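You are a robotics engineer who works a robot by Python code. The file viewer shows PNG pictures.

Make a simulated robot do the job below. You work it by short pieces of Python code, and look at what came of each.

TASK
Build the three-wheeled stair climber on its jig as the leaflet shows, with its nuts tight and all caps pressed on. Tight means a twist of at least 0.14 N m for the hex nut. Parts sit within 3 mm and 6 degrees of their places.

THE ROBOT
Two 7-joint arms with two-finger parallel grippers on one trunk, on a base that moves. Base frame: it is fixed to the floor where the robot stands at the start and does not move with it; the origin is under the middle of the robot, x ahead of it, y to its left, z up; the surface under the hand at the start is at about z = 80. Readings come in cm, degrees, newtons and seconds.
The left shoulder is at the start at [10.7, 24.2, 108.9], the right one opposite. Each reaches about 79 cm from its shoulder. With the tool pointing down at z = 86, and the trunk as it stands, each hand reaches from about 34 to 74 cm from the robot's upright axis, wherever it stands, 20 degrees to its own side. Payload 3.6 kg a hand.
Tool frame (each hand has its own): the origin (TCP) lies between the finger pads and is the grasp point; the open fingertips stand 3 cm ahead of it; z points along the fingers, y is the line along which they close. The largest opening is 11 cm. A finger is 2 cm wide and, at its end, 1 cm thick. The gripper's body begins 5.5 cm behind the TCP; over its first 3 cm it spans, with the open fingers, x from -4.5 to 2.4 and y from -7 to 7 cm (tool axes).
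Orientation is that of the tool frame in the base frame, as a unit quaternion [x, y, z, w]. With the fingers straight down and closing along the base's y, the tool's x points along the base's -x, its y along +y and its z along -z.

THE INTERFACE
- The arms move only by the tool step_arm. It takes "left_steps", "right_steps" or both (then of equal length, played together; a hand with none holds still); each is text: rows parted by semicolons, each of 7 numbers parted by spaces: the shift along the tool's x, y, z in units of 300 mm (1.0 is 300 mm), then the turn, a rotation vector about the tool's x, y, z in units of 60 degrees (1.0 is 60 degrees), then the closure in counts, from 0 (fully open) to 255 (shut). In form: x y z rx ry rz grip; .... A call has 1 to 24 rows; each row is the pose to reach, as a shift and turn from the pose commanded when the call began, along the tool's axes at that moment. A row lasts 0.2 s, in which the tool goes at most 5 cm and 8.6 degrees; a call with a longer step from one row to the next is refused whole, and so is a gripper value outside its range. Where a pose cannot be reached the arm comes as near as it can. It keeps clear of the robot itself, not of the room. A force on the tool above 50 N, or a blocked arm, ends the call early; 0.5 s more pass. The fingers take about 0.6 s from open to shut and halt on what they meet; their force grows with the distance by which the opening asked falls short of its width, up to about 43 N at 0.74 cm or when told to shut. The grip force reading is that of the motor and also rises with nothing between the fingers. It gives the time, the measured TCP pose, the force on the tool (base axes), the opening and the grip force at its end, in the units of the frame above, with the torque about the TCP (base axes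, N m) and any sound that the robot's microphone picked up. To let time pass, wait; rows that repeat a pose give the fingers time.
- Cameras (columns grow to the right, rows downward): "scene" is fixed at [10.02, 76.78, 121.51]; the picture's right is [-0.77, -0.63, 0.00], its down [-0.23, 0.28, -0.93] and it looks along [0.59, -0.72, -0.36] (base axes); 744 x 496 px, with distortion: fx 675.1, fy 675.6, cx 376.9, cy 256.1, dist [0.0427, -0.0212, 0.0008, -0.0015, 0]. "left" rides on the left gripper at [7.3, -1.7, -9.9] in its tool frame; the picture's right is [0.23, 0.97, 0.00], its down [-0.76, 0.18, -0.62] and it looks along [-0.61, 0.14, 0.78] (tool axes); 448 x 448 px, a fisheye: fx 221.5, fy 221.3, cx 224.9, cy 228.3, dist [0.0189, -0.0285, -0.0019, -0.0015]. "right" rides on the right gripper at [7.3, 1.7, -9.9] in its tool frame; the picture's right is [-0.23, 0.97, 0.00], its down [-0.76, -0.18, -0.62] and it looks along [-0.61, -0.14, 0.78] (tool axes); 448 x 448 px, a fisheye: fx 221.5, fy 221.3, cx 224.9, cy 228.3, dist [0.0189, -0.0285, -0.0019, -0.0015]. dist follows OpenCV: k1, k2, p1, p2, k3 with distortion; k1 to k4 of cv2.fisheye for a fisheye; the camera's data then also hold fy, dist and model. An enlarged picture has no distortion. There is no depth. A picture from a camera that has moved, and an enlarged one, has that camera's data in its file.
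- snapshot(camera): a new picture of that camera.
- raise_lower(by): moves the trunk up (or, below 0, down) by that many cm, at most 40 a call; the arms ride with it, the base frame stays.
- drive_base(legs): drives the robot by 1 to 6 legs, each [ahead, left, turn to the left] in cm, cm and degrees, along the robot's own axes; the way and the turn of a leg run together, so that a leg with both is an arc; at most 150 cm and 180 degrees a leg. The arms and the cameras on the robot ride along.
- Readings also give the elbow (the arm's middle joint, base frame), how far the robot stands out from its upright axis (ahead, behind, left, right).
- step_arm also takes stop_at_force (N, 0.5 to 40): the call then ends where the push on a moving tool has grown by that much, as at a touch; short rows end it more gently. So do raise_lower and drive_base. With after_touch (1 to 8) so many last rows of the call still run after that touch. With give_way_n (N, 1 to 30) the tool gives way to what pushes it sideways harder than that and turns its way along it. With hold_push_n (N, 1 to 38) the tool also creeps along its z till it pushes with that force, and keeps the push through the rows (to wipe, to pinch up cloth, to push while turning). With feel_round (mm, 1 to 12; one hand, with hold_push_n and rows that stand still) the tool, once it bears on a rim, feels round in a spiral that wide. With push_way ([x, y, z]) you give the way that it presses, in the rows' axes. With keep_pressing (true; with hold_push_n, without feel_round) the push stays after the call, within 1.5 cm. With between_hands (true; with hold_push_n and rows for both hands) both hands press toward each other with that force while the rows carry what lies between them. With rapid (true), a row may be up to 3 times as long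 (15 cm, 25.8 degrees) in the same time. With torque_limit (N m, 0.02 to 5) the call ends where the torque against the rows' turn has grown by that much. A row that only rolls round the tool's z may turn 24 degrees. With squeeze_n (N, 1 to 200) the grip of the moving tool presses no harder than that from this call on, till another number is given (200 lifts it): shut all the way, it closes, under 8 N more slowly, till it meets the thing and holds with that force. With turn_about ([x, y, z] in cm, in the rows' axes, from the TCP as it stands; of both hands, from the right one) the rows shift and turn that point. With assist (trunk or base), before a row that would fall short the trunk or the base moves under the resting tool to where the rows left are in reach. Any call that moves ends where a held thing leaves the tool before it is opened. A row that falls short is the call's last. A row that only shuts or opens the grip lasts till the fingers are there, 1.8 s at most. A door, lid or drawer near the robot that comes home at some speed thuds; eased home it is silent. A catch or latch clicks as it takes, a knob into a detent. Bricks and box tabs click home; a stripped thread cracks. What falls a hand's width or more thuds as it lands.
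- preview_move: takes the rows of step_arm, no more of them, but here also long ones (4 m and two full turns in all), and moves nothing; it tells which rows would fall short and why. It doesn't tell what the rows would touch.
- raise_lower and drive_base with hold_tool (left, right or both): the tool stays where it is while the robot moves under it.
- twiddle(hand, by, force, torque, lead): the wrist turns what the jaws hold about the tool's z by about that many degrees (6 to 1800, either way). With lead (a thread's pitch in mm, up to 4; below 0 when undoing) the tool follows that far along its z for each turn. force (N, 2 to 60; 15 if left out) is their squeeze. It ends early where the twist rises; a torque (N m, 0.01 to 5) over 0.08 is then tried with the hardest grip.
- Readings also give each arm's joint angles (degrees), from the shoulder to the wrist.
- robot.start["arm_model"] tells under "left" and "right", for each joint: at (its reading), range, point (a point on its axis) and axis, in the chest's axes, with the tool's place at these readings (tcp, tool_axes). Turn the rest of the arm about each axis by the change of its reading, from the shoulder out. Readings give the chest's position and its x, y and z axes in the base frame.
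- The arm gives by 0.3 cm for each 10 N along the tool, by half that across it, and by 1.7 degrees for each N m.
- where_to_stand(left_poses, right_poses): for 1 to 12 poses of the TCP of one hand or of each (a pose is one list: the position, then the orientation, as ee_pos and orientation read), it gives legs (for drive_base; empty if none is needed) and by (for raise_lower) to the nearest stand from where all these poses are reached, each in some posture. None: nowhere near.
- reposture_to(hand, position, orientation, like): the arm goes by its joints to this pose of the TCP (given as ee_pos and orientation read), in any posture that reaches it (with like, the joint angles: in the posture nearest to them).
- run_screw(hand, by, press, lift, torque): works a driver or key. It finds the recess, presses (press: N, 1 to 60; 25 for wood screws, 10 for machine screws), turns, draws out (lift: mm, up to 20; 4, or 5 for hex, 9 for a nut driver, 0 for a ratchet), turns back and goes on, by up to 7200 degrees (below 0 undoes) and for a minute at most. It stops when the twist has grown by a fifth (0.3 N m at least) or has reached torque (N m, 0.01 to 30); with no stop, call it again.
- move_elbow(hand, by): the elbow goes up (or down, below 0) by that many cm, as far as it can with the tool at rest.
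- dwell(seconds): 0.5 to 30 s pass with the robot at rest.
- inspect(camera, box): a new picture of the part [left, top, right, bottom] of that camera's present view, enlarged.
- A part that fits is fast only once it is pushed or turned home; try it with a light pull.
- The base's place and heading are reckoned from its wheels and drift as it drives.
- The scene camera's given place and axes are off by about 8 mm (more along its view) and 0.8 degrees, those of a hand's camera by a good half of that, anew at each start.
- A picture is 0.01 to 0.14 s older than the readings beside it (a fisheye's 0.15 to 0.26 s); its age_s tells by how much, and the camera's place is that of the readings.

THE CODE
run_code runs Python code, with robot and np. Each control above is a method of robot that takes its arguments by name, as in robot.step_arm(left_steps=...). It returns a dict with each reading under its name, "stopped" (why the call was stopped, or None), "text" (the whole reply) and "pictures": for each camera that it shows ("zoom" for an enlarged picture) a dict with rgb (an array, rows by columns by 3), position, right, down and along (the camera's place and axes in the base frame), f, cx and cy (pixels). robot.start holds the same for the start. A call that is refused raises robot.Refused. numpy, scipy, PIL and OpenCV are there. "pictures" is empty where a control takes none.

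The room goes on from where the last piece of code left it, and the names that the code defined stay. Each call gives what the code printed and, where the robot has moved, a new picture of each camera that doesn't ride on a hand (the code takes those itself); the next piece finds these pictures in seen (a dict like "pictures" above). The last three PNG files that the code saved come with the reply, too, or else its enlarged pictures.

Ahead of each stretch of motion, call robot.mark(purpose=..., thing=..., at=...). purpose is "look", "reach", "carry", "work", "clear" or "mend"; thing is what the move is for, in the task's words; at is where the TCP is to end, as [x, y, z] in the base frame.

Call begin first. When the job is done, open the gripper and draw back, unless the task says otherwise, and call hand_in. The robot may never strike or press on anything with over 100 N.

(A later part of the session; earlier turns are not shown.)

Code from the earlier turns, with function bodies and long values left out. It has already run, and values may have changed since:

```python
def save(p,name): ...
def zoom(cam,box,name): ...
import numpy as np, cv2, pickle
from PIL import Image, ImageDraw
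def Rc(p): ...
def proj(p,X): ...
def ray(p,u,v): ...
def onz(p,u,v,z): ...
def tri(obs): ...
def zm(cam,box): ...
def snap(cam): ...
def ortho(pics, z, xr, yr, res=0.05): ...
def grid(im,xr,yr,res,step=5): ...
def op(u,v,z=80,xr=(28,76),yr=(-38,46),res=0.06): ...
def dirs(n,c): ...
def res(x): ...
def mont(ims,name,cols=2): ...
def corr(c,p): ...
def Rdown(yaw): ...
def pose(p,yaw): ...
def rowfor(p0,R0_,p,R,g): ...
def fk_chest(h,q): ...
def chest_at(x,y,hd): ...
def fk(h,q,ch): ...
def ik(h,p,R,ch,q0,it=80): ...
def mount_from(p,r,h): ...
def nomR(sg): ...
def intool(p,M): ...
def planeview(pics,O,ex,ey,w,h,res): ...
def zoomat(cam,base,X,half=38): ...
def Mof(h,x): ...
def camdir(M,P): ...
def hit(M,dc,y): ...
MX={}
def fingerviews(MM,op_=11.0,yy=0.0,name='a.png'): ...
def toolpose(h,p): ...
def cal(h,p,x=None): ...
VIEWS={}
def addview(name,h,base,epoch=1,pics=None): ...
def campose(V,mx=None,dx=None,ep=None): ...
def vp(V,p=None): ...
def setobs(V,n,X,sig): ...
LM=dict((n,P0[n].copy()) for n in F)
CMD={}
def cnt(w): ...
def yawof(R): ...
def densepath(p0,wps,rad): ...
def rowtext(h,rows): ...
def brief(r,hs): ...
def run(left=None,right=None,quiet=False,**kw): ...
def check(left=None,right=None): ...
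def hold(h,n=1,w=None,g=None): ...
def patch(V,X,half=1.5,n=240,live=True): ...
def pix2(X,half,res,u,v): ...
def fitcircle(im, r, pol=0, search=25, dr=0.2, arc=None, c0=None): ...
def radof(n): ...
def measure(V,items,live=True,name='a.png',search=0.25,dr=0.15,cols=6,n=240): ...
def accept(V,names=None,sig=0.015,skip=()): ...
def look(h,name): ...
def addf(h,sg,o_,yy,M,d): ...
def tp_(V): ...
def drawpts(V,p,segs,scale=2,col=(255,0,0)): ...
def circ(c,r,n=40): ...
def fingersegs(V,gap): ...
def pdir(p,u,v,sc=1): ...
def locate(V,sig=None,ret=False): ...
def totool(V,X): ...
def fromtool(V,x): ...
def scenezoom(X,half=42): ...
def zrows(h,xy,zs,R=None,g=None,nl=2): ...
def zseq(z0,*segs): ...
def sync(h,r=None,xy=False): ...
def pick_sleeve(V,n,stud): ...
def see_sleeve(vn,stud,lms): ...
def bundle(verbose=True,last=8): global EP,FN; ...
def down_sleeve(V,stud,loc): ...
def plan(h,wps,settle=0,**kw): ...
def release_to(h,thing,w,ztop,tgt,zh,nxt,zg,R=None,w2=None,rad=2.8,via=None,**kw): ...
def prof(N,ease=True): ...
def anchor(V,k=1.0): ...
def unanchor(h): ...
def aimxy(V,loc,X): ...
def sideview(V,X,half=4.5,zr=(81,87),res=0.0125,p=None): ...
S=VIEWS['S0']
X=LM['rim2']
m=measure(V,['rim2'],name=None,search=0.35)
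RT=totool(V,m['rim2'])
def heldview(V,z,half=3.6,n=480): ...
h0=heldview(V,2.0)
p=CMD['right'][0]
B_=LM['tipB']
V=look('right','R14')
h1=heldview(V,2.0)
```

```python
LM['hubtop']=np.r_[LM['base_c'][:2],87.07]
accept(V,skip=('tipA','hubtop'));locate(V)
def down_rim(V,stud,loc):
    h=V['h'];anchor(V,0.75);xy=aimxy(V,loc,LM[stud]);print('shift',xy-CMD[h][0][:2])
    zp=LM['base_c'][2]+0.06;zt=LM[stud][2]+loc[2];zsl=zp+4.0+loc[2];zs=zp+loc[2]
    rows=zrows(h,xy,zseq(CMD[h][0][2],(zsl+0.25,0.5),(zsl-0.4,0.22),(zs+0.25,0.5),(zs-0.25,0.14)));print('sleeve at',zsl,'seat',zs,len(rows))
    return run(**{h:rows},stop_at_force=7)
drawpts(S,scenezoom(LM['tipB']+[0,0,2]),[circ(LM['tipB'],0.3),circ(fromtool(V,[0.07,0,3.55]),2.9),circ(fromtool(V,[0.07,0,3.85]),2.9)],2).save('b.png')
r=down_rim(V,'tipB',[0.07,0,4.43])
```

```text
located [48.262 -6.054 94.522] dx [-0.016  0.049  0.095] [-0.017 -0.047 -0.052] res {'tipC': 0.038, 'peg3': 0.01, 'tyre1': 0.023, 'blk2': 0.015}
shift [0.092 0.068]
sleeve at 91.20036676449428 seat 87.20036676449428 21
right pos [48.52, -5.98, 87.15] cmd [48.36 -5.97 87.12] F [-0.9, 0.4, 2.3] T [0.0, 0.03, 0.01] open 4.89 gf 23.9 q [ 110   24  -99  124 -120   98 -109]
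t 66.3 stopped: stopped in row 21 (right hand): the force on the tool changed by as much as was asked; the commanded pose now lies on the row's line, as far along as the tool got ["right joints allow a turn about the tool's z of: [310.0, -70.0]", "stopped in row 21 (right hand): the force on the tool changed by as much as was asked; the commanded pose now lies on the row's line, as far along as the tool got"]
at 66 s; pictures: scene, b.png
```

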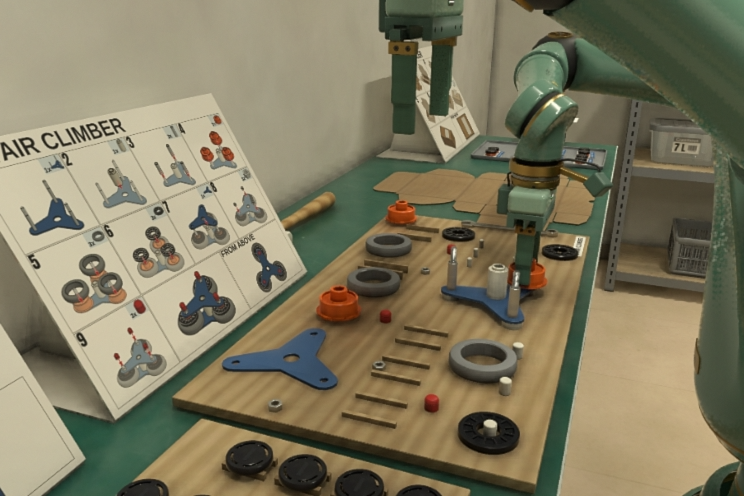

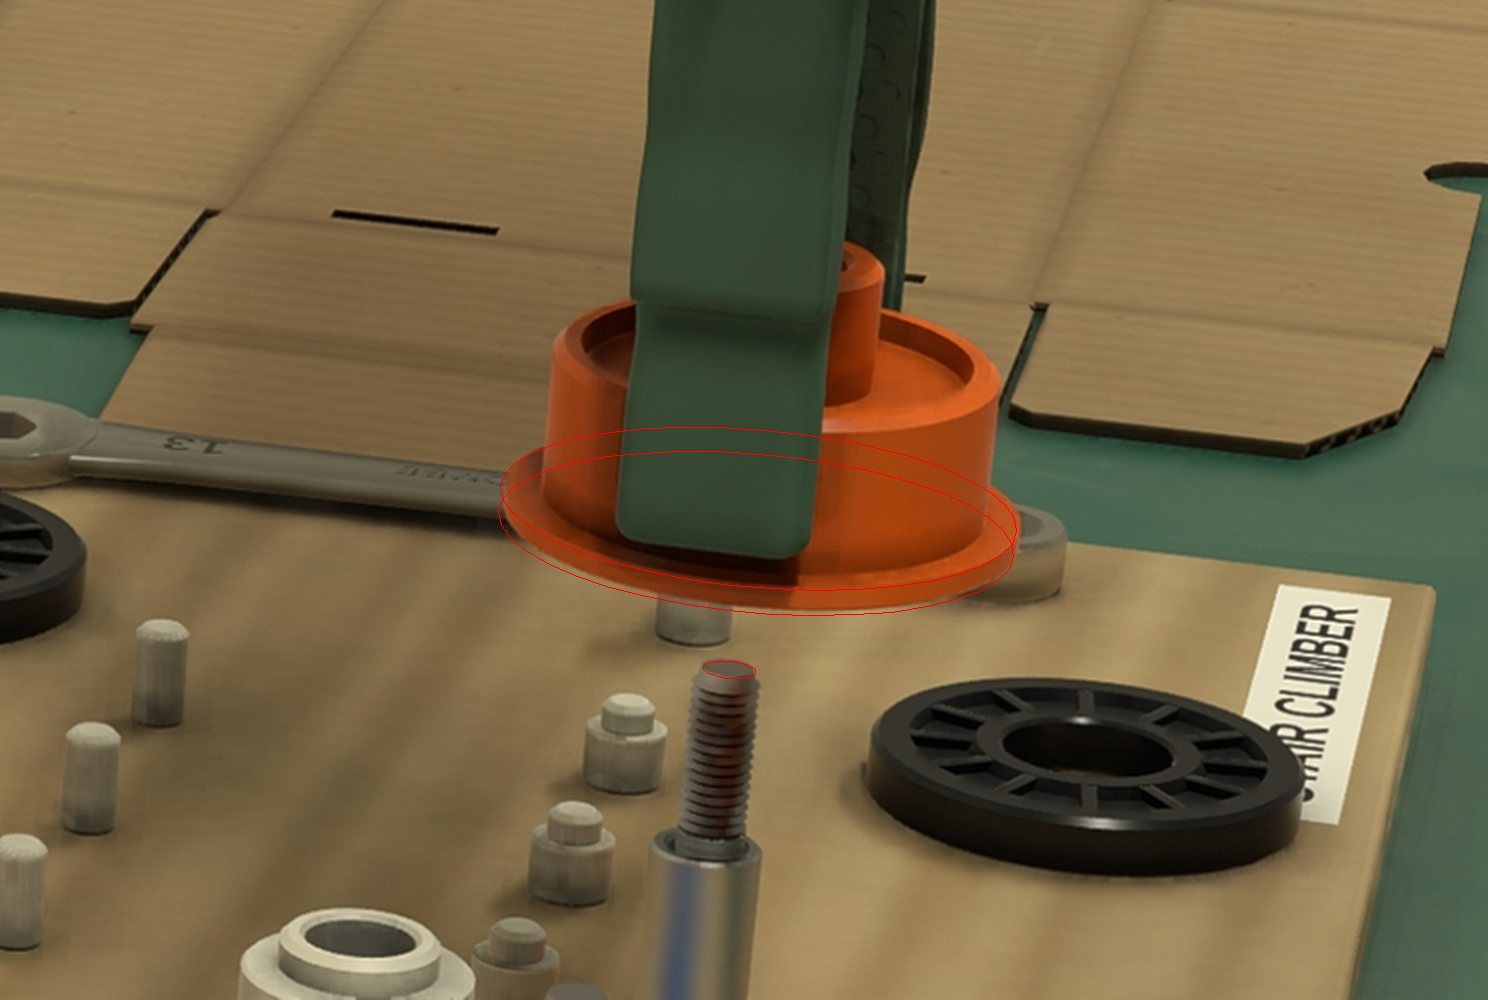

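```python
unanchor('right')
def release_to(h,thing,w,ztop,tgt,zh,nxt,zg,R=None,w2=None,rad=2.8,via=None,settle=2,z2=None,other=None,**kw):
    p=CMD[h][0]
    robot.mark(purpose='clear',thing=thing,at=[p[0],p[1],ztop])
    run(**{h:hold(h,1,w=w)},quiet=True)
    robot.mark(purpose='reach',thing=nxt,at=[tgt[0],tgt[1],zg])
    rows=plan(h,[[p[0],p[1],ztop]]+(via or [])+[[tgt[0],tgt[1],z2 or max(ztop-1.5,zh+2.5)],[tgt[0],tgt[1],zh]],R=R,w=w2,rad=rad,rs=(0.2,0.9),gs=(0.3,0.9),settle=settle)
    return run(**{h:rows},**(other or {}),**kw)
X=LM['rim3'];p=CMD['right'][0]
check(right=plan('right',[[p[0],p[1],95.5],[X[0],X[1],94],[X[0],X[1],85.7]],R=-20,rs=(0.2,0.8)))
r=release_to('right','orange rim',6.6,95.5,X,89.8,'orange rim',85.7,R=-20)
V=look('right','R15')
measure(V,['rim3',('blk3',LM['blk3'],1.17,0),'tyre3','nut3'],name='a.png',search=0.4)
save(scenezoom([49.5,0,85]),'b.png')
```

```text
every row is in reach
right pos [80.75, -20.44, 89.89] cmd [ 80.82 -20.49  89.8 ] F [1.3, -0.4, -0.2] T [0.0, 0.02, 0.02] open 6.57 gf 0.1 q [ 113   34 -106   63 -110  101 -147]
t 70.3 stopped: None ["right joints allow a turn about the tool's z of: [340.0, -20.0]"]
R15 tool [ 80.731 -20.374  89.877] minus cmd [-0.085  0.12   0.077] rot err [-0.316  0.114  0.131]
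at 70 s; pictures: scene, a.png, b.png
```

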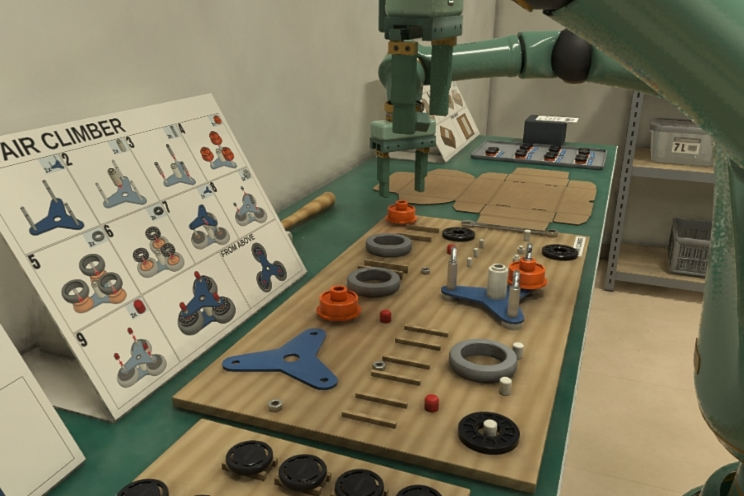

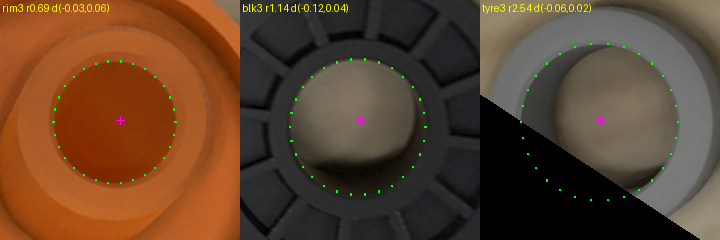

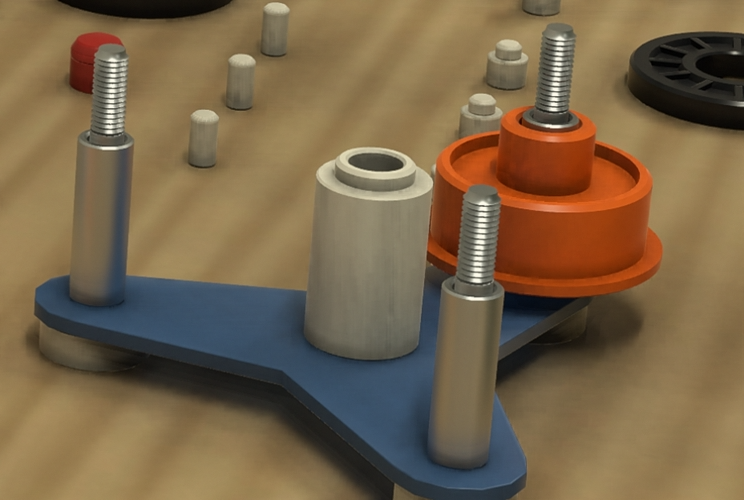

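```python
accept(V,sig=0.02);locate(V)
X=V['last']['rim3']+V['dx'][:3];anchor(V,0.6)
run(right=plan('right',[[X[0],X[1],85.7]],v=1.8),quiet=True)
r=run(right=hold('right',2,g=255),squeeze_n=25)
V=look('right','R16');m=measure(V,['rim3'],name=None,search=0.35);RT=totool(V,m['rim3']);ZB=V['t'][2]-81.46;print(RT,ZB);h0=heldview(V,2.0)
unanchor('right');p=CMD['right'][0];A_=LM['tipA']
robot.mark(purpose='carry',thing='orange rim',at=[A_[0],A_[1],87.05])
r=run(right=plan('right',[[p[0],p[1],94],[A_[0],A_[1],97],[A_[0],A_[1],94.4]],R=10,rs=(0.1,0.85),rad=4,settle=2))
V=look('right','R17')
measure(V,['tipB','tipC',('hubtop',LM['hubtop'],0.62,1),'peg3','peg2','tyre1','nut2'],name='a.png',search=0.35)
h1=heldview(V,2.0)
mont([h0,h1,np.clip(128+2*(h1.astype(int)-h0),0,255).astype(np.uint8)],'b.png',3)
```

```text
located [ 80.786 -20.415  89.865] dx [ 0.055 -0.04  -0.013] [ 0.021 -0.041 -0.011] res {'rim3': 0.039, 'blk3': 0.046, 'tyre3': 0.024}
right pos [80.87, -20.48, 85.79] cmd [ 80.85 -20.47  85.7 ] F [0.0, 0.3, 1.1] T [0.0, -0.02, 0.06] open 4.88 gf 22.3 q [ 108   34 -105   63 -110   96 -145]
t 72.7 stopped: None ["right joints allow a turn about the tool's z of: [330.0, -30.0]"]
R16 tool [ 80.797 -20.476  85.77 ] minus cmd [-0.05  -0.003  0.07 ] rot err [-0.07   0.04   0.107]
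[0.018 0.007 0.482] 4.310113026381657
right pos [55.39, 2.04, 94.37] cmd [55.4   2.04 94.4 ] F [-0.1, 0.7, 0.3] T [0.01, -0.02, 0.0] open 4.88 gf 22.0 q [ 118   13  -96   97 -110  104 -122]
t 75.9 stopped: None ["right joints allow a turn about the tool's z of: [320.0, -50.0]"]
R17 tool [55.315  2.039 94.449] minus cmd [-0.089 -0.004  0.049] rot err [-0.269  0.056  0.057]
at 76 s; pictures: scene, a.png, b.png
```

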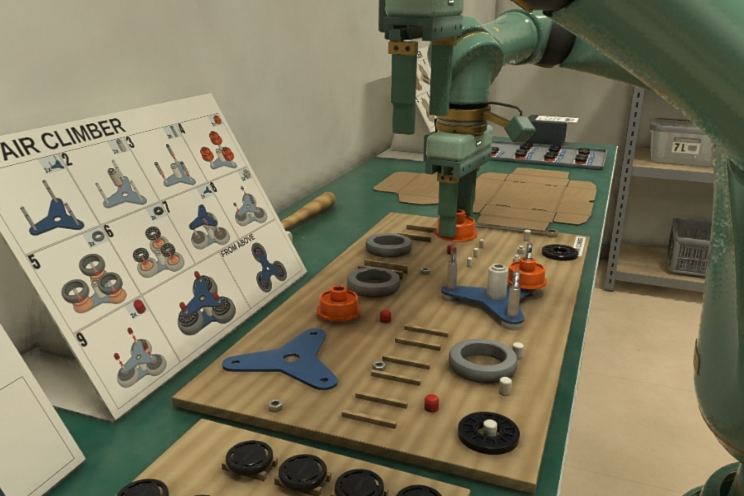

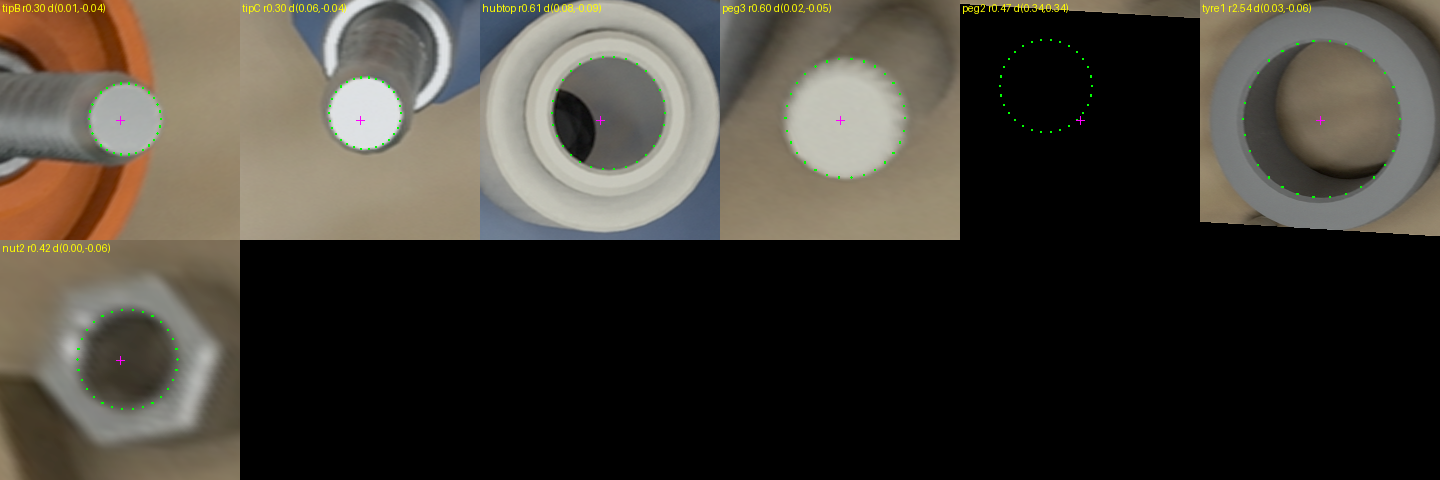

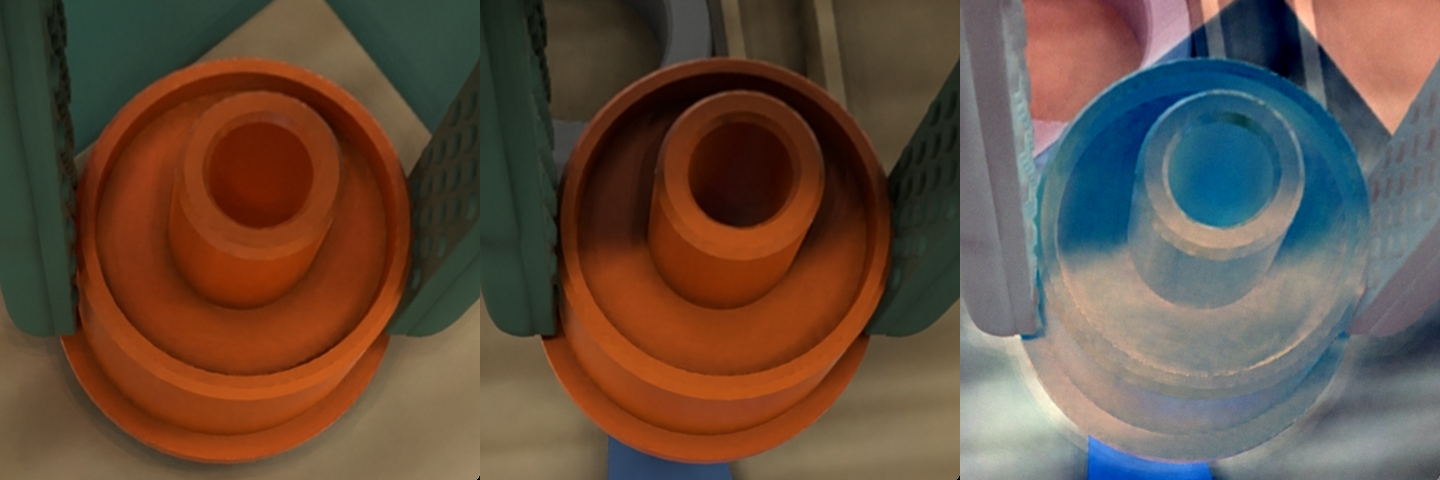

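```python
accept(V,skip=('peg2','hubtop'));locate(V)
r=down_rim(V,'tipA',[0.02,0.005,4.3])
```

```text
located [55.294  2.076 94.463] dx [-0.021  0.037  0.014] [ 0.024 -0.001 -0.008] res {'tipB': 0.015, 'tipC': 0.031, 'peg3': 0.008, 'tyre1': 0.008, 'nut2': 0.011}
shift [ 0.107 -0.008]
sleeve at 91.07036676449427 seat 87.07036676449427 21
right pos [55.58, 2.09, 87.12] cmd [55.43  2.06 87.06] F [-1.6, -0.9, 1.3] T [-0.02, 0.02, -0.01] open 4.88 gf 21.7 q [ 110   12 -100   98 -115   97 -118]
t 81.0 stopped: stopped in row 21 (right hand): the force on the tool changed by as much as was asked; the commanded pose now lies on the row's line, as far along as the tool got ["right joints allow a turn about the tool's z of: [310.0, -60.0]", "stopped in row 21 (right hand): the force on the tool changed by as much as was asked; the commanded pose now lies on the row's line, as far along as the tool got"]
at 81 s; pictures: scene
```

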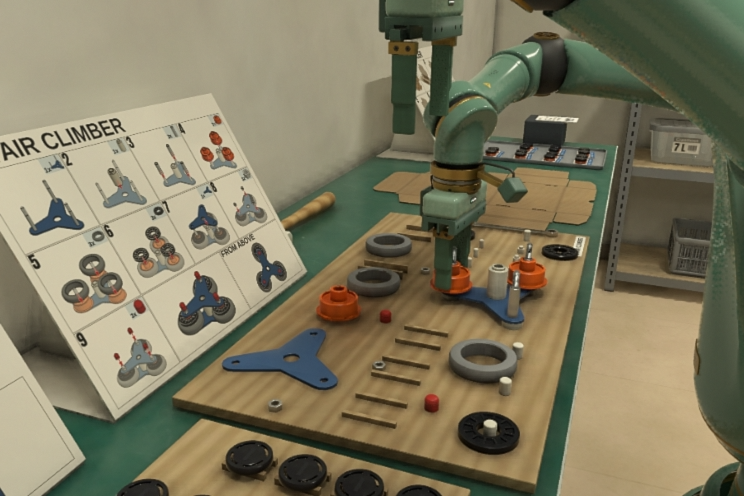

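```python
unanchor('right')
p=CMD['right'][0];T3=LM['tyre3'];X=LM['rim1']
robot.mark(purpose='clear',thing='orange rim',at=[p[0],p[1],95.5])
run(right=hold('right',1,w=6.6),quiet=True)
rr=plan('right',[[p[0],p[1],95.5],[T3[0],T3[1],95],[T3[0],T3[1],89.5]],R=-15,w=9.0,rad=2.8,rs=(0.25,0.9),gs=(0.3,0.9),N=13)
rl=hold('left',4)+plan('left',[[X[0],X[1]+1,99],[X[0],X[1],94],[X[0],X[1],89.8]],w=6.6,rad=6,settle=2)
rr=rr+[rr[-1]]*(len(rl)-len(rr));print(len(rr),len(rl))
check(left=rl,right=rr)
robot.mark(purpose='reach',thing='orange rim',at=[X[0],X[1],85.7])
r=run(left=rl,right=rr)
V=look('left','L3')
LM['tyre2']=np.array([66.3,5.9,83.1])
measure(V,['rim1','tipA','tipC','tp_c','tp_2','tp_3','nut2','nut3','tyre2','tyre1',('hubtop',LM['hubtop'],0.62,1)],name='a.png',search=0.4)
Image.fromarray(V['base']['rgb']).resize((896,896),Image.LANCZOS).save('b.png')
W=look('right','R18')
measure(W,['tyre3',('blk3',LM['blk3'],1.17,0),'nut3','tipA'],name='c.png',search=0.4)
```

```text
16 16
every row is in reach
left pos [63.64, 16.45, 89.68] cmd [63.6  16.22 89.8 ] F [0.9, 0.7, 0.1] T [0.03, 0.0, -0.02] open 6.61 gf 0.0 q [ 110   22  -98   78  128 -103   88]
right pos [73.4, -7.13, 89.56] cmd [73.48 -7.22 89.5 ] F [0.7, -0.3, -0.2] T [0.03, 0.01, 0.0] open 8.98 gf 0.0 q [ 113   23 -104   73 -110   99 -130]
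t 85.9 stopped: None ["left joints allow a turn about the tool's z of: [290.0, -110.0]", "right joints allow a turn about the tool's z of: [320.0, -40.0]"]
L3 tool [63.65  16.478 89.687] minus cmd [ 0.053  0.262 -0.113] rot err [ 0.257 -0.014  0.265]
R18 tool [73.416 -7.106 89.521] minus cmd [-0.066  0.11   0.021] rot err [-0.02   0.044  0.31 ]
at 86 s; pictures: scene, a.png, b.png, c.png
```

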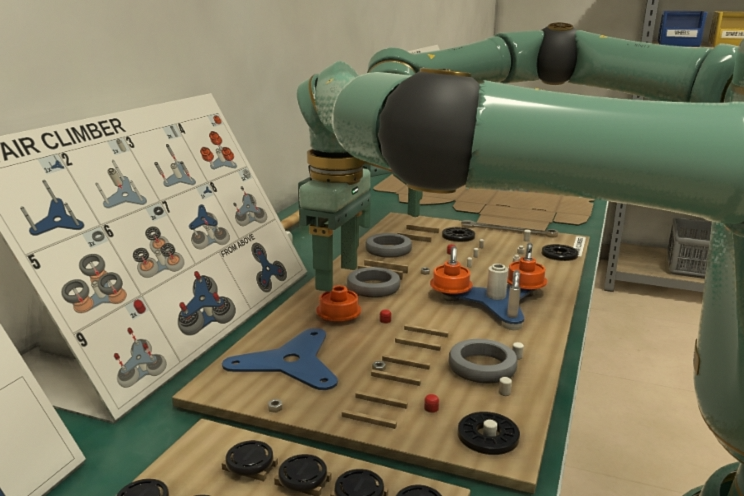

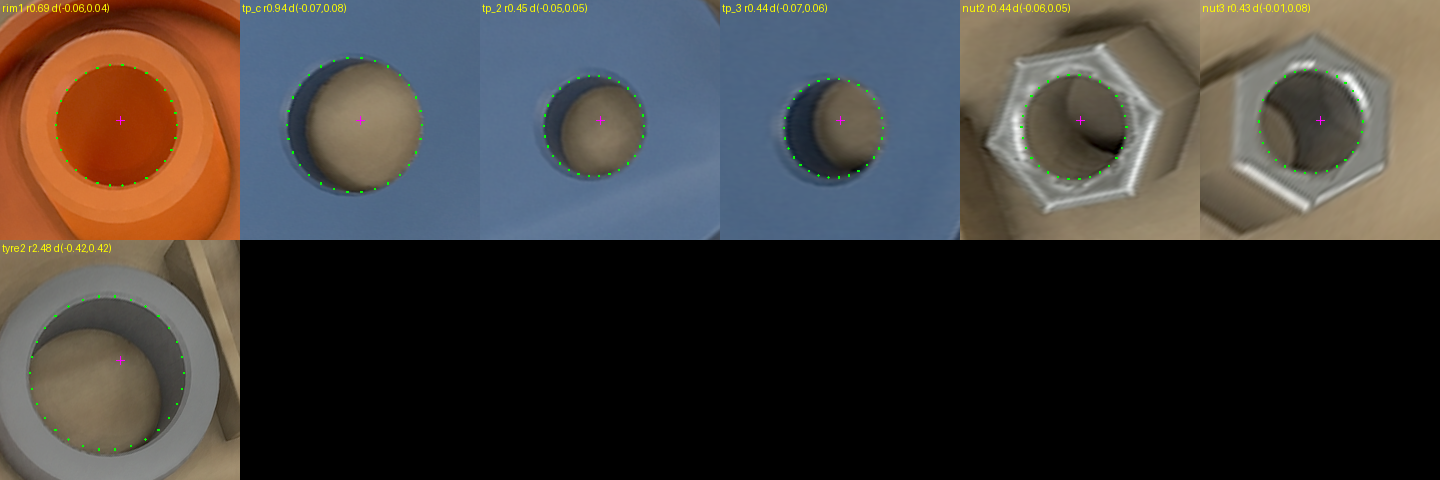

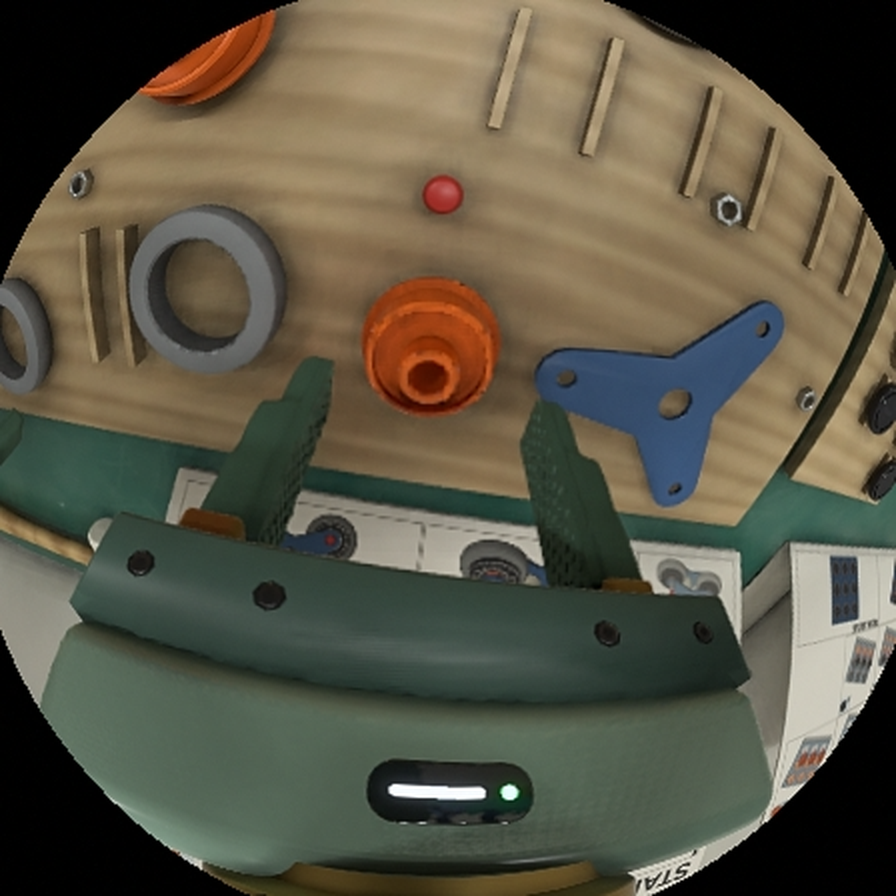

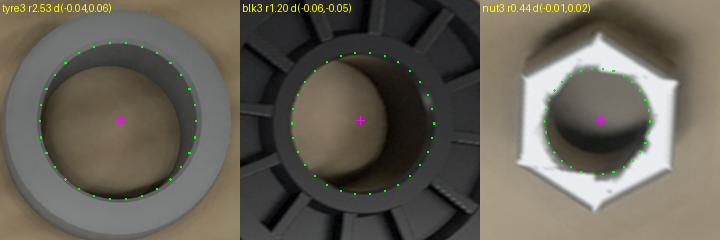

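```python
accept(W,sig=0.02);accept(V,skip=('tyre2',))
for v in VIEWS:
    for n in('sp1','sp2','sp3'):
        if n in VIEWS[v]['obs'] and VIEWS[v]['obs'][n][1]<0.004: VIEWS[v]['obs'][n]=(VIEWS[v]['obs'][n][0],0.004)
SD=bundle(last=9)
for n in ['tipA','tipB','tipC','base_c','nut3','tp_c','rim1','tyre3']: print(n,LM[n])
LM['tyre2']=np.array([65.85,6.35,83.1]);m=measure(V,['tyre2'],name=None,search=0.4);LM['tyre2']=m['tyre2'];print(LM['tyre2'])
X=LM['rim1'];anchor(V,0.6)
run(left=plan('left',[[X[0],X[1],85.7]],v=1.8),quiet=True)
r=run(left=hold('left',2,g=255),squeeze_n=25)
V=look('left','L4');m=measure(V,['rim1'],name=None,search=0.35);RT=totool(V,m['rim1']);ZB=V['t'][2]-81.46;print(RT,ZB);h0=heldview(V,2.0)
unanchor('left');p=CMD['left'][0];C_=LM['tipC']
robot.mark(purpose='carry',thing='orange rim',at=[C_[0],C_[1],87.05])
r=run(left=plan('left',[[p[0],p[1],93],[C_[0]+1,C_[1]+1.5,97],[C_[0],C_[1],96],[C_[0],C_[1],94.4]],R=0,rs=(0.1,0.85),rad=4,settle=2))
V=look('left','L5')
measure(V,['tipA','tipB',('hubtop',LM['hubtop'],0.62,1),'peg3','peg2','tyre1','nut2'],name='a.png',search=0.35)
h1=heldview(V,2.0)
mont([h0,h1,np.clip(128+2*(h1.astype(int)-h0),0,255).astype(np.uint8)],'b.png',3)
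```

```text
cost 83.3 EP [-0.001  0.103  0.002] FN [0.978 0.108 2.996 0.335] fing rms 0.23 tobs [0.007 0.019 0.018 0.009 0.017 0.038]
left [0.361 0.447 0.235] [-0.415  0.3    0.12 ] sd [0.036 0.022 0.049] [0.067 0.091 0.069]
right [-0.839  0.249  0.613] [-0.028  0.131  0.252] sd [0.031 0.018 0.05 ] [0.057 0.08  0.057]
scene [ 0.759 -1.524 -1.166] [-0.461  0.789 -0.691] sd [0.132 0.129 0.109] [0.064 0.087 0.085]
R10 dx [ 0.011  0.036 -0.001] [-0.04  -0.015  0.051] rms 0.019 worst sp2 0.036
R11 dx [0.058 0.111 0.195] [ 0.014  0.039 -0.012] rms 0.016 worst sp2 0.024
R12 dx [-0.104  0.046  0.005] [-0.088 -0.017 -0.034] rms 0.017 worst rim2 0.026
R13 dx [-0.016 -0.027  0.01 ] [-0.009  0.002 -0.008] rms 0.003 worst blk2 0.003
R14 dx [-0.009  0.041  0.065] [ 0.001 -0.044 -0.043] rms 0.013 worst tipC 0.018
R15 dx [ 0.026  0.001 -0.006] [ 0.012 -0.016 -0.048] rms 0.009 worst rim3 0.01
R17 dx [-0.018  0.022  0.012] [0.036 0.01  0.037] rms 0.012 worst tipC 0.019
L3 dx [ 0.017 -0.045 -0.011] [-0.033 -0.012 -0.05 ] rms 0.005 worst rim1 0.007
R18 dx [ 0.008 -0.022 -0.028] [ 0.026 -0.013 -0.021] rms 0.010 worst tyre3 0.014
tipA [55.403  2.026 88.984]
tipB [48.298 -6.015 88.991]
tipC [44.888  4.158 88.976]
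base_c [49.524  0.064 82.722]
nut3 [63.262 -3.036 82.115]
tp_c [59.97  28.303 81.794]
rim1 [63.557 16.209 85.257]
tyre3 [73.448 -7.18  83.15 ]
[65.777  6.285 83.1  ]
left pos [63.52, 16.04, 85.88] cmd [63.56 16.21 85.7 ] F [0.6, 0.0, 2.5] T [0.0, 0.0, 0.0] open 4.86 gf 23.4 q [ 106   22  -98   78  124 -100   87]
t 88.4 stopped: None ["left joints allow a turn about the tool's z of: [280.0, -110.0]"]
L4 tool [63.506 16.009 85.889] minus cmd [-0.051 -0.2    0.189] rot err [0.137 0.167 0.267]
[-0.18   0.035  0.632] 4.429449209978856
left pos [45.0, 4.12, 94.59] cmd [44.89  4.16 94.4 ] F [-0.5, -0.5, -1.1] T [-0.03, 0.0, -0.02] open 4.86 gf 24.4 q [122  23 -96 124 134 -98 111]
t 91.1 stopped: None ["left joints allow a turn about the tool's z of: [330.0, -110.0]"]
L5 tool [44.98   4.102 94.531] minus cmd [ 0.093 -0.056  0.131] rot err [-0.219 -0.043  0.373]
at 91 s; pictures: scene, a.png, b.png
```

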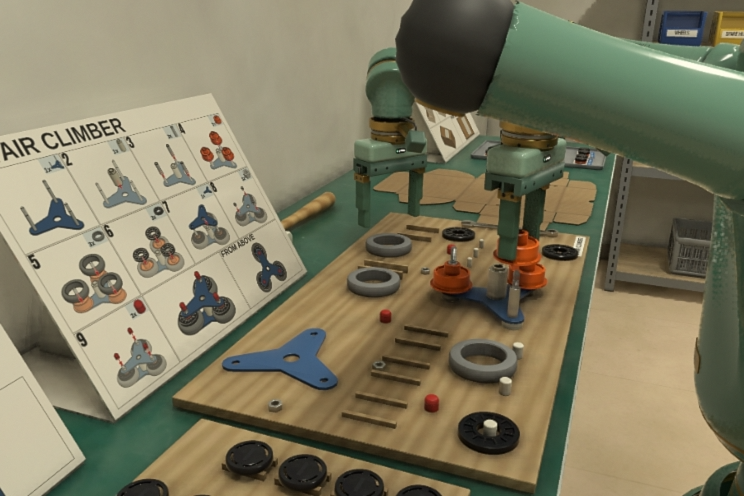

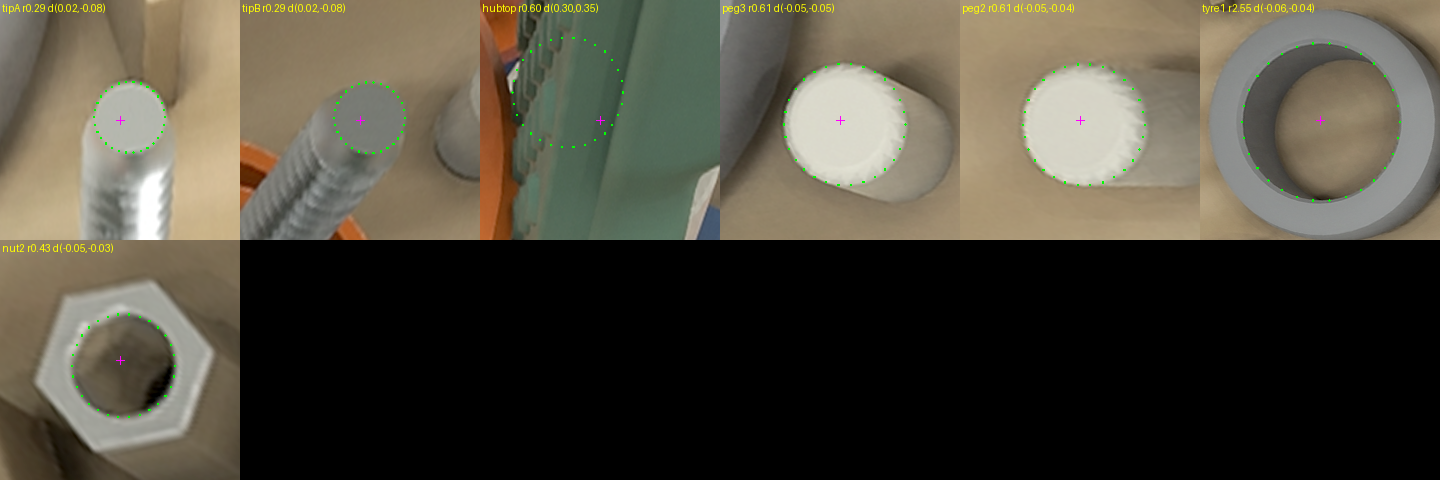

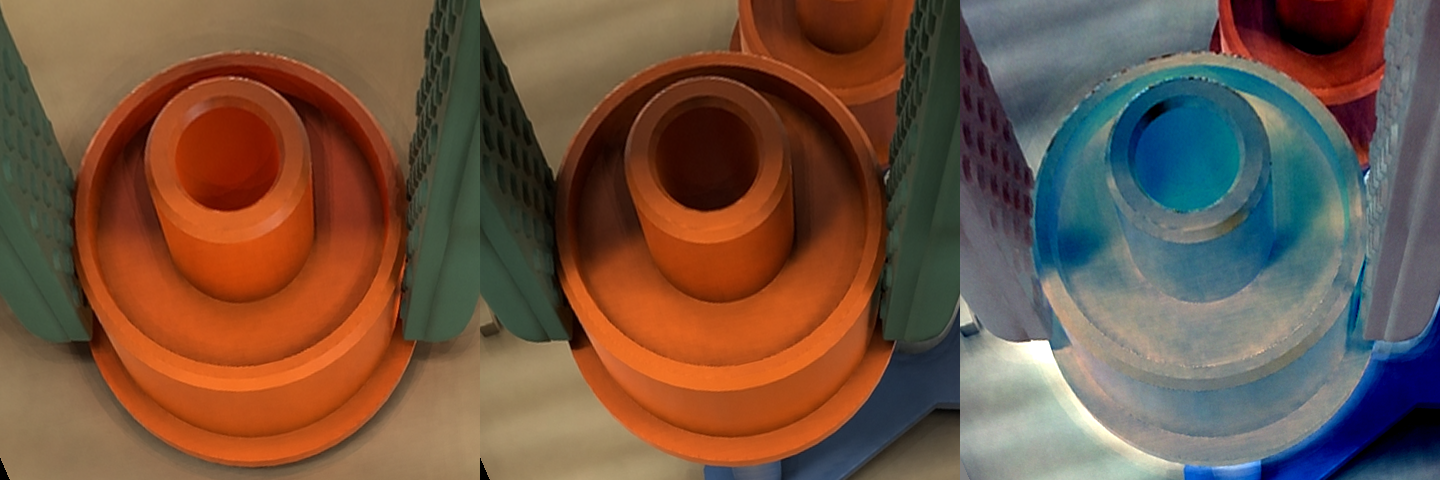

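```python
accept(V,skip=('hubtop',));locate(V)
loc=[-0.17,0.03,4.42]
drawpts(S,scenezoom(LM['tipC']+[0,0,2]),[circ(LM['tipC'],0.3),circ(fromtool(V,[loc[0],loc[1],3.52]),2.9),circ(fromtool(V,[loc[0],loc[1],3.82]),2.9)],2).save('b.png')
```

```text
located [45.018  4.159 94.486] dx [ 0.038  0.057 -0.045] [ 0.033 -0.026 -0.047] res {'tipA': 0.028, 'tipB': 0.015, 'peg3': 0.004, 'peg2': 0.006, 'tyre1': 0.022, 'nut2': 0.007}
at 91 s; pictures: b.png
```

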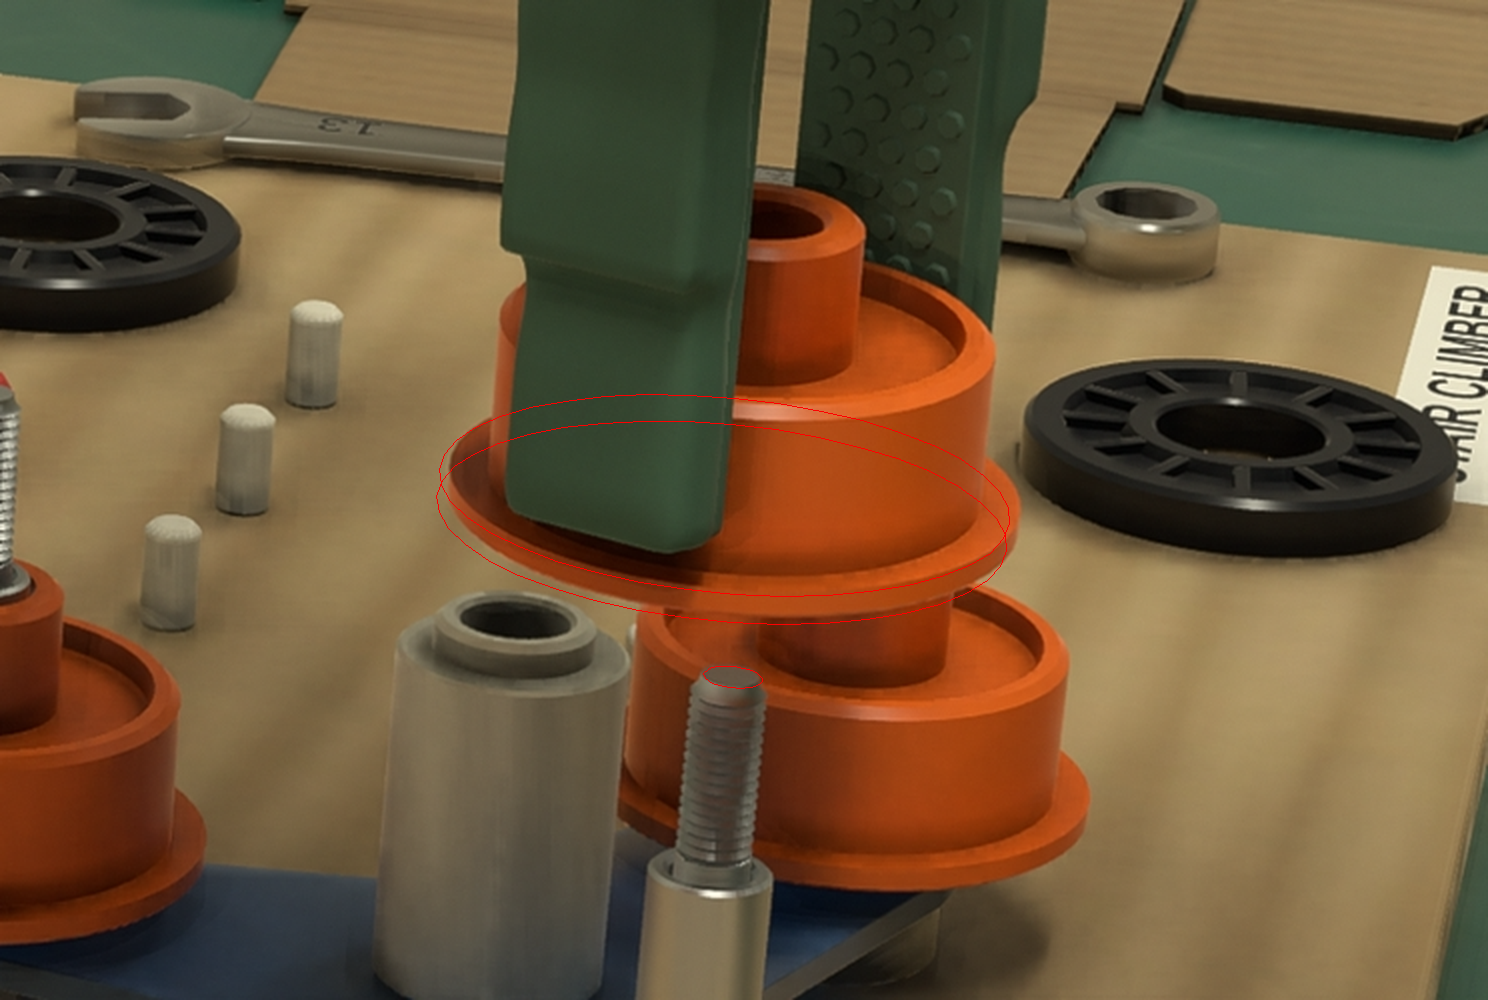

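```python
r=down_rim(V,'tipC',[-0.085,0.01,4.33])
```

```text
shift [-0.188  0.003]
sleeve at 91.1115642135866 seat 87.1115642135866 21
left pos [44.81, 4.31, 91.23] cmd [44.8   4.16 91.19] F [0.7, 0.7, 2.2] T [-0.01, -0.08, 0.01] open 4.86 gf 24.4 q [118  23 -98 125 127 -96 113]
t 93.8 stopped: stopped in row 11 (left hand): the force on the tool changed by as much as was asked; the commanded pose now lies on the row's line, as far along as the tool got ["left joints allow a turn about the tool's z of: [330.0, -120.0]", "stopped in row 11 (left hand): the force on the tool changed by as much as was asked; the commanded pose now lies on the row's line, as far along as the tool got"]
at 94 s; pictures: scene
```

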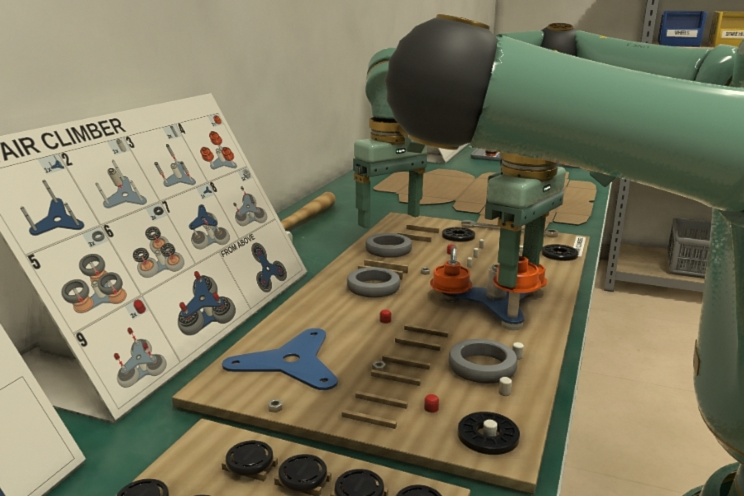

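```python
V=look('left','L6')
measure(V,['tipA','tipB','peg3','peg2','tyre1','nut2'],name='a.png',search=0.35)
h1=heldview(V,2.0)
mont([h0,h1,np.clip(128+2*(h1.astype(int)-h0),0,255).astype(np.uint8)],'b.png',3)
accept(V);locate(V)
loc=[-0.085,0.01,4.33];print(fromtool(V,loc)-LM['tipC'])
drawpts(S,scenezoom(LM['tipC']+[0,0,-2]),[circ(LM['tipC']-[0,0,6.2],0.65),circ(fromtool(V,[loc[0],loc[1],3.43]),2.9),circ(fromtool(V,[loc[0],loc[1],3.73]),2.9)],2).save('c.png')
```

```text
L6 tool [44.747  4.24  91.193] minus cmd [-0.05   0.079  0.   ] rot err [-0.166 -0.095  0.336]
located [44.724  4.229 91.27 ] dx [-0.023 -0.011  0.077] [-0.567  0.055  0.265] res {'tipA': 0.193, 'tipB': 0.159, 'peg3': 0.042, 'peg2': 0.013, 'tyre1': 0.024, 'nut2': 0.033}
[-0.075  0.027 -2.036]
at 94 s; pictures: a.png, b.png, c.png
```

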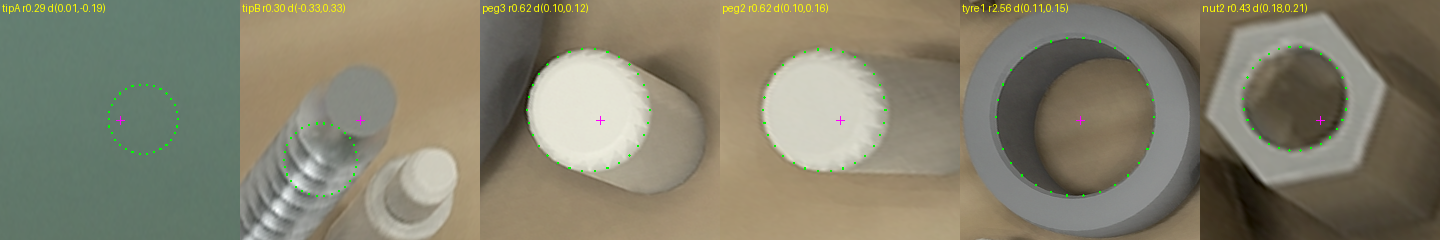

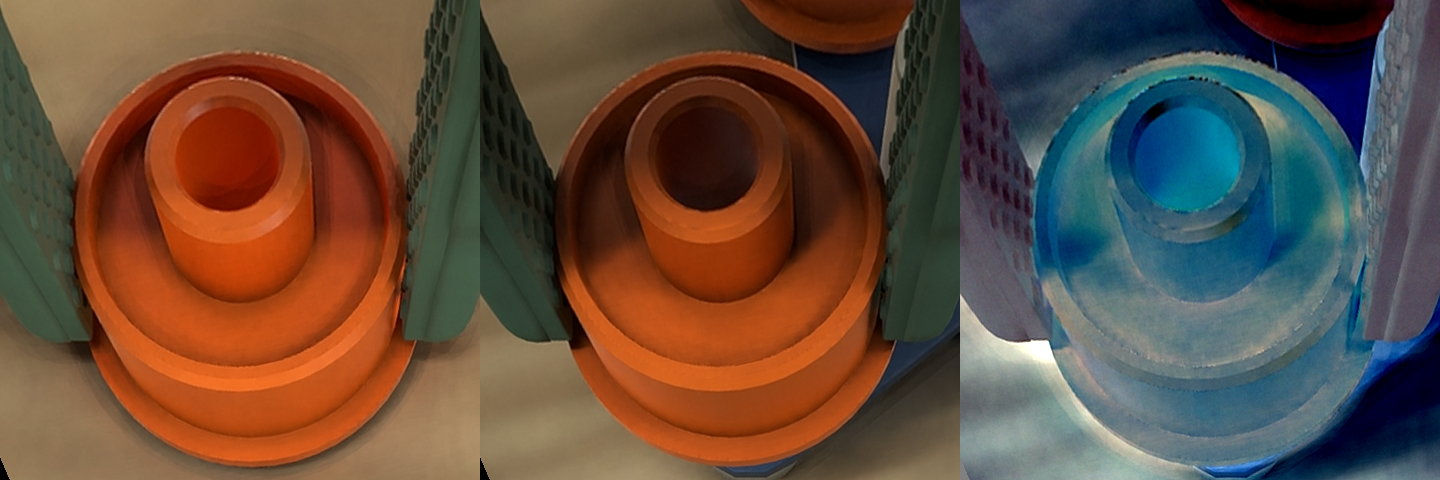

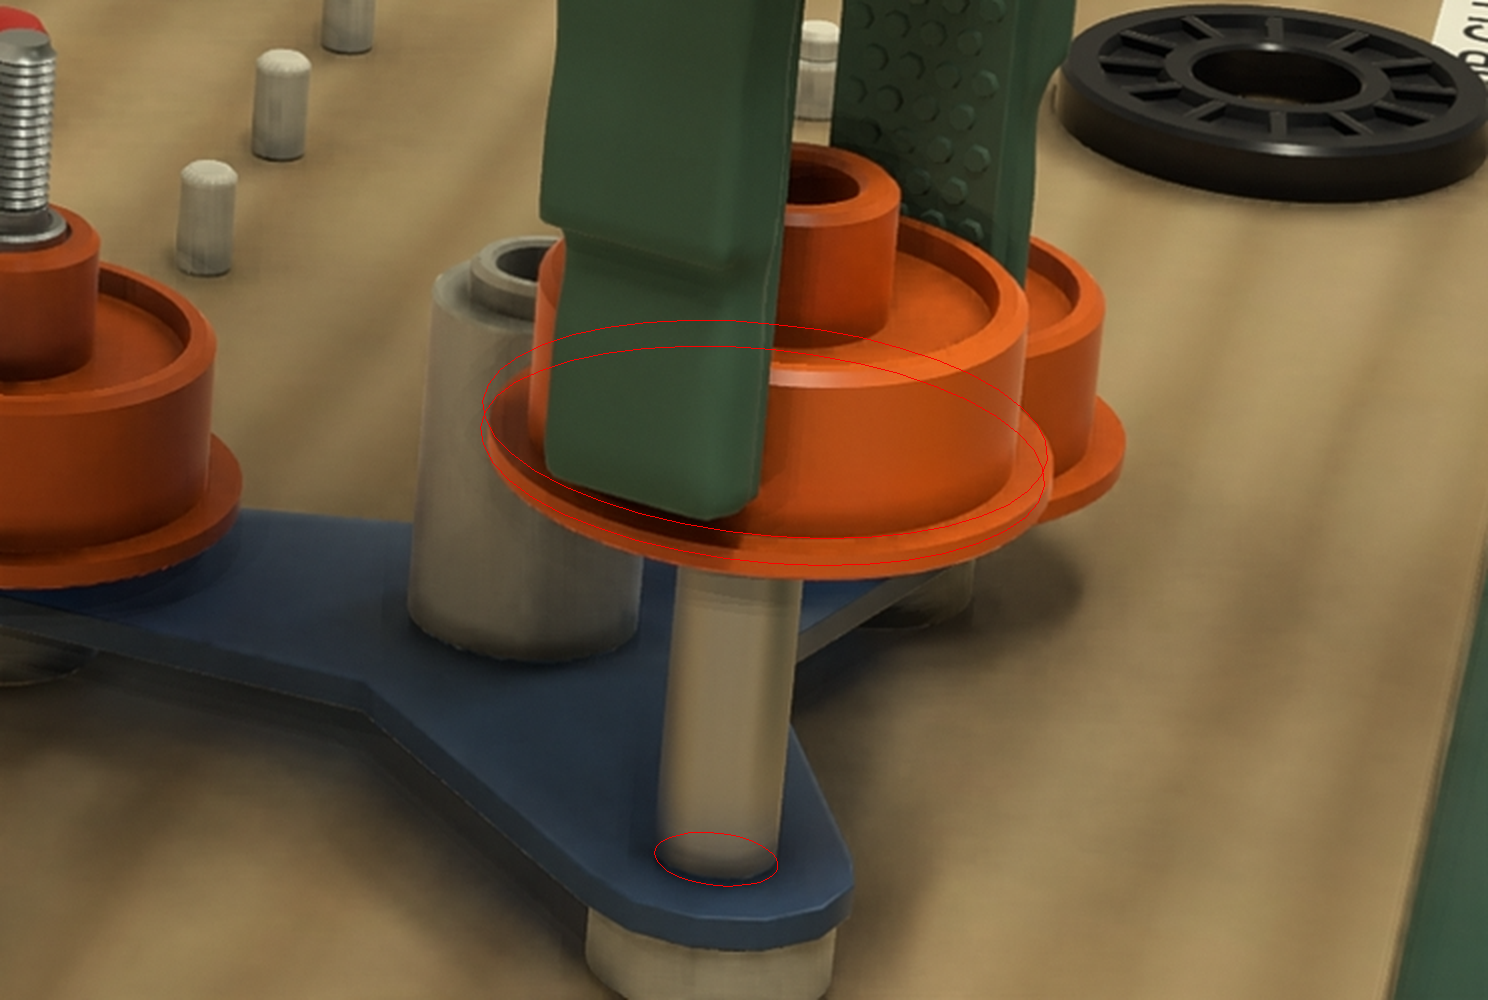

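```python
V['obs']={};V['dx']=np.zeros(6)
measure(V,[('tipB',LM['tipB']+[0.15,0,0],0.295,0),'peg3','peg2','tyre1','nut2'],name='a.png',search=0.2,dr=0.03);accept(V);V['ps']=2;locate(V)
e=(fromtool(V,loc)-LM['tipC'])[:2];print(e)
robot.mark(purpose='mend',thing='orange rim',at=[44.8,4.16,87.1])
xy=CMD['left'][0][:2]-0.8*np.clip(e,-0.18,0.18)
rows=zrows('left',xy,[91.3,91.25]+zseq(91.25,(90.7,0.18),(87.35,0.5),(86.85,0.14)),nl=1)
r=run(left=rows,stop_at_force=7)
```

```text
located [44.683  4.161 91.085] dx [-0.064 -0.08  -0.109] [-0.017 -0.002  0.07 ] res {'tipB': 0.007, 'peg3': 0.026, 'peg2': 0.02, 'tyre1': 0.011, 'nut2': 0.044}
[-0.113 -0.   ]
left pos [44.69, 4.21, 87.06] cmd [44.89  4.16 87.07] F [-0.3, 0.6, 2.4] T [0.01, 0.0, 0.01] open 4.86 gf 24.7 q [ 112   23 -101  125  120  -94  113]
t 97.8 stopped: stopped in row 17 (left hand): the force on the tool changed by as much as was asked; the commanded pose now lies on the row's line, as far along as the tool got ["left joints allow a turn about the tool's z of: [320.0, -120.0]", "stopped in row 17 (left hand): the force on the tool changed by as much as was asked; the commanded pose now lies on the row's line, as far along as the tool got"]
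at 98 s; pictures: scene, a.png
```

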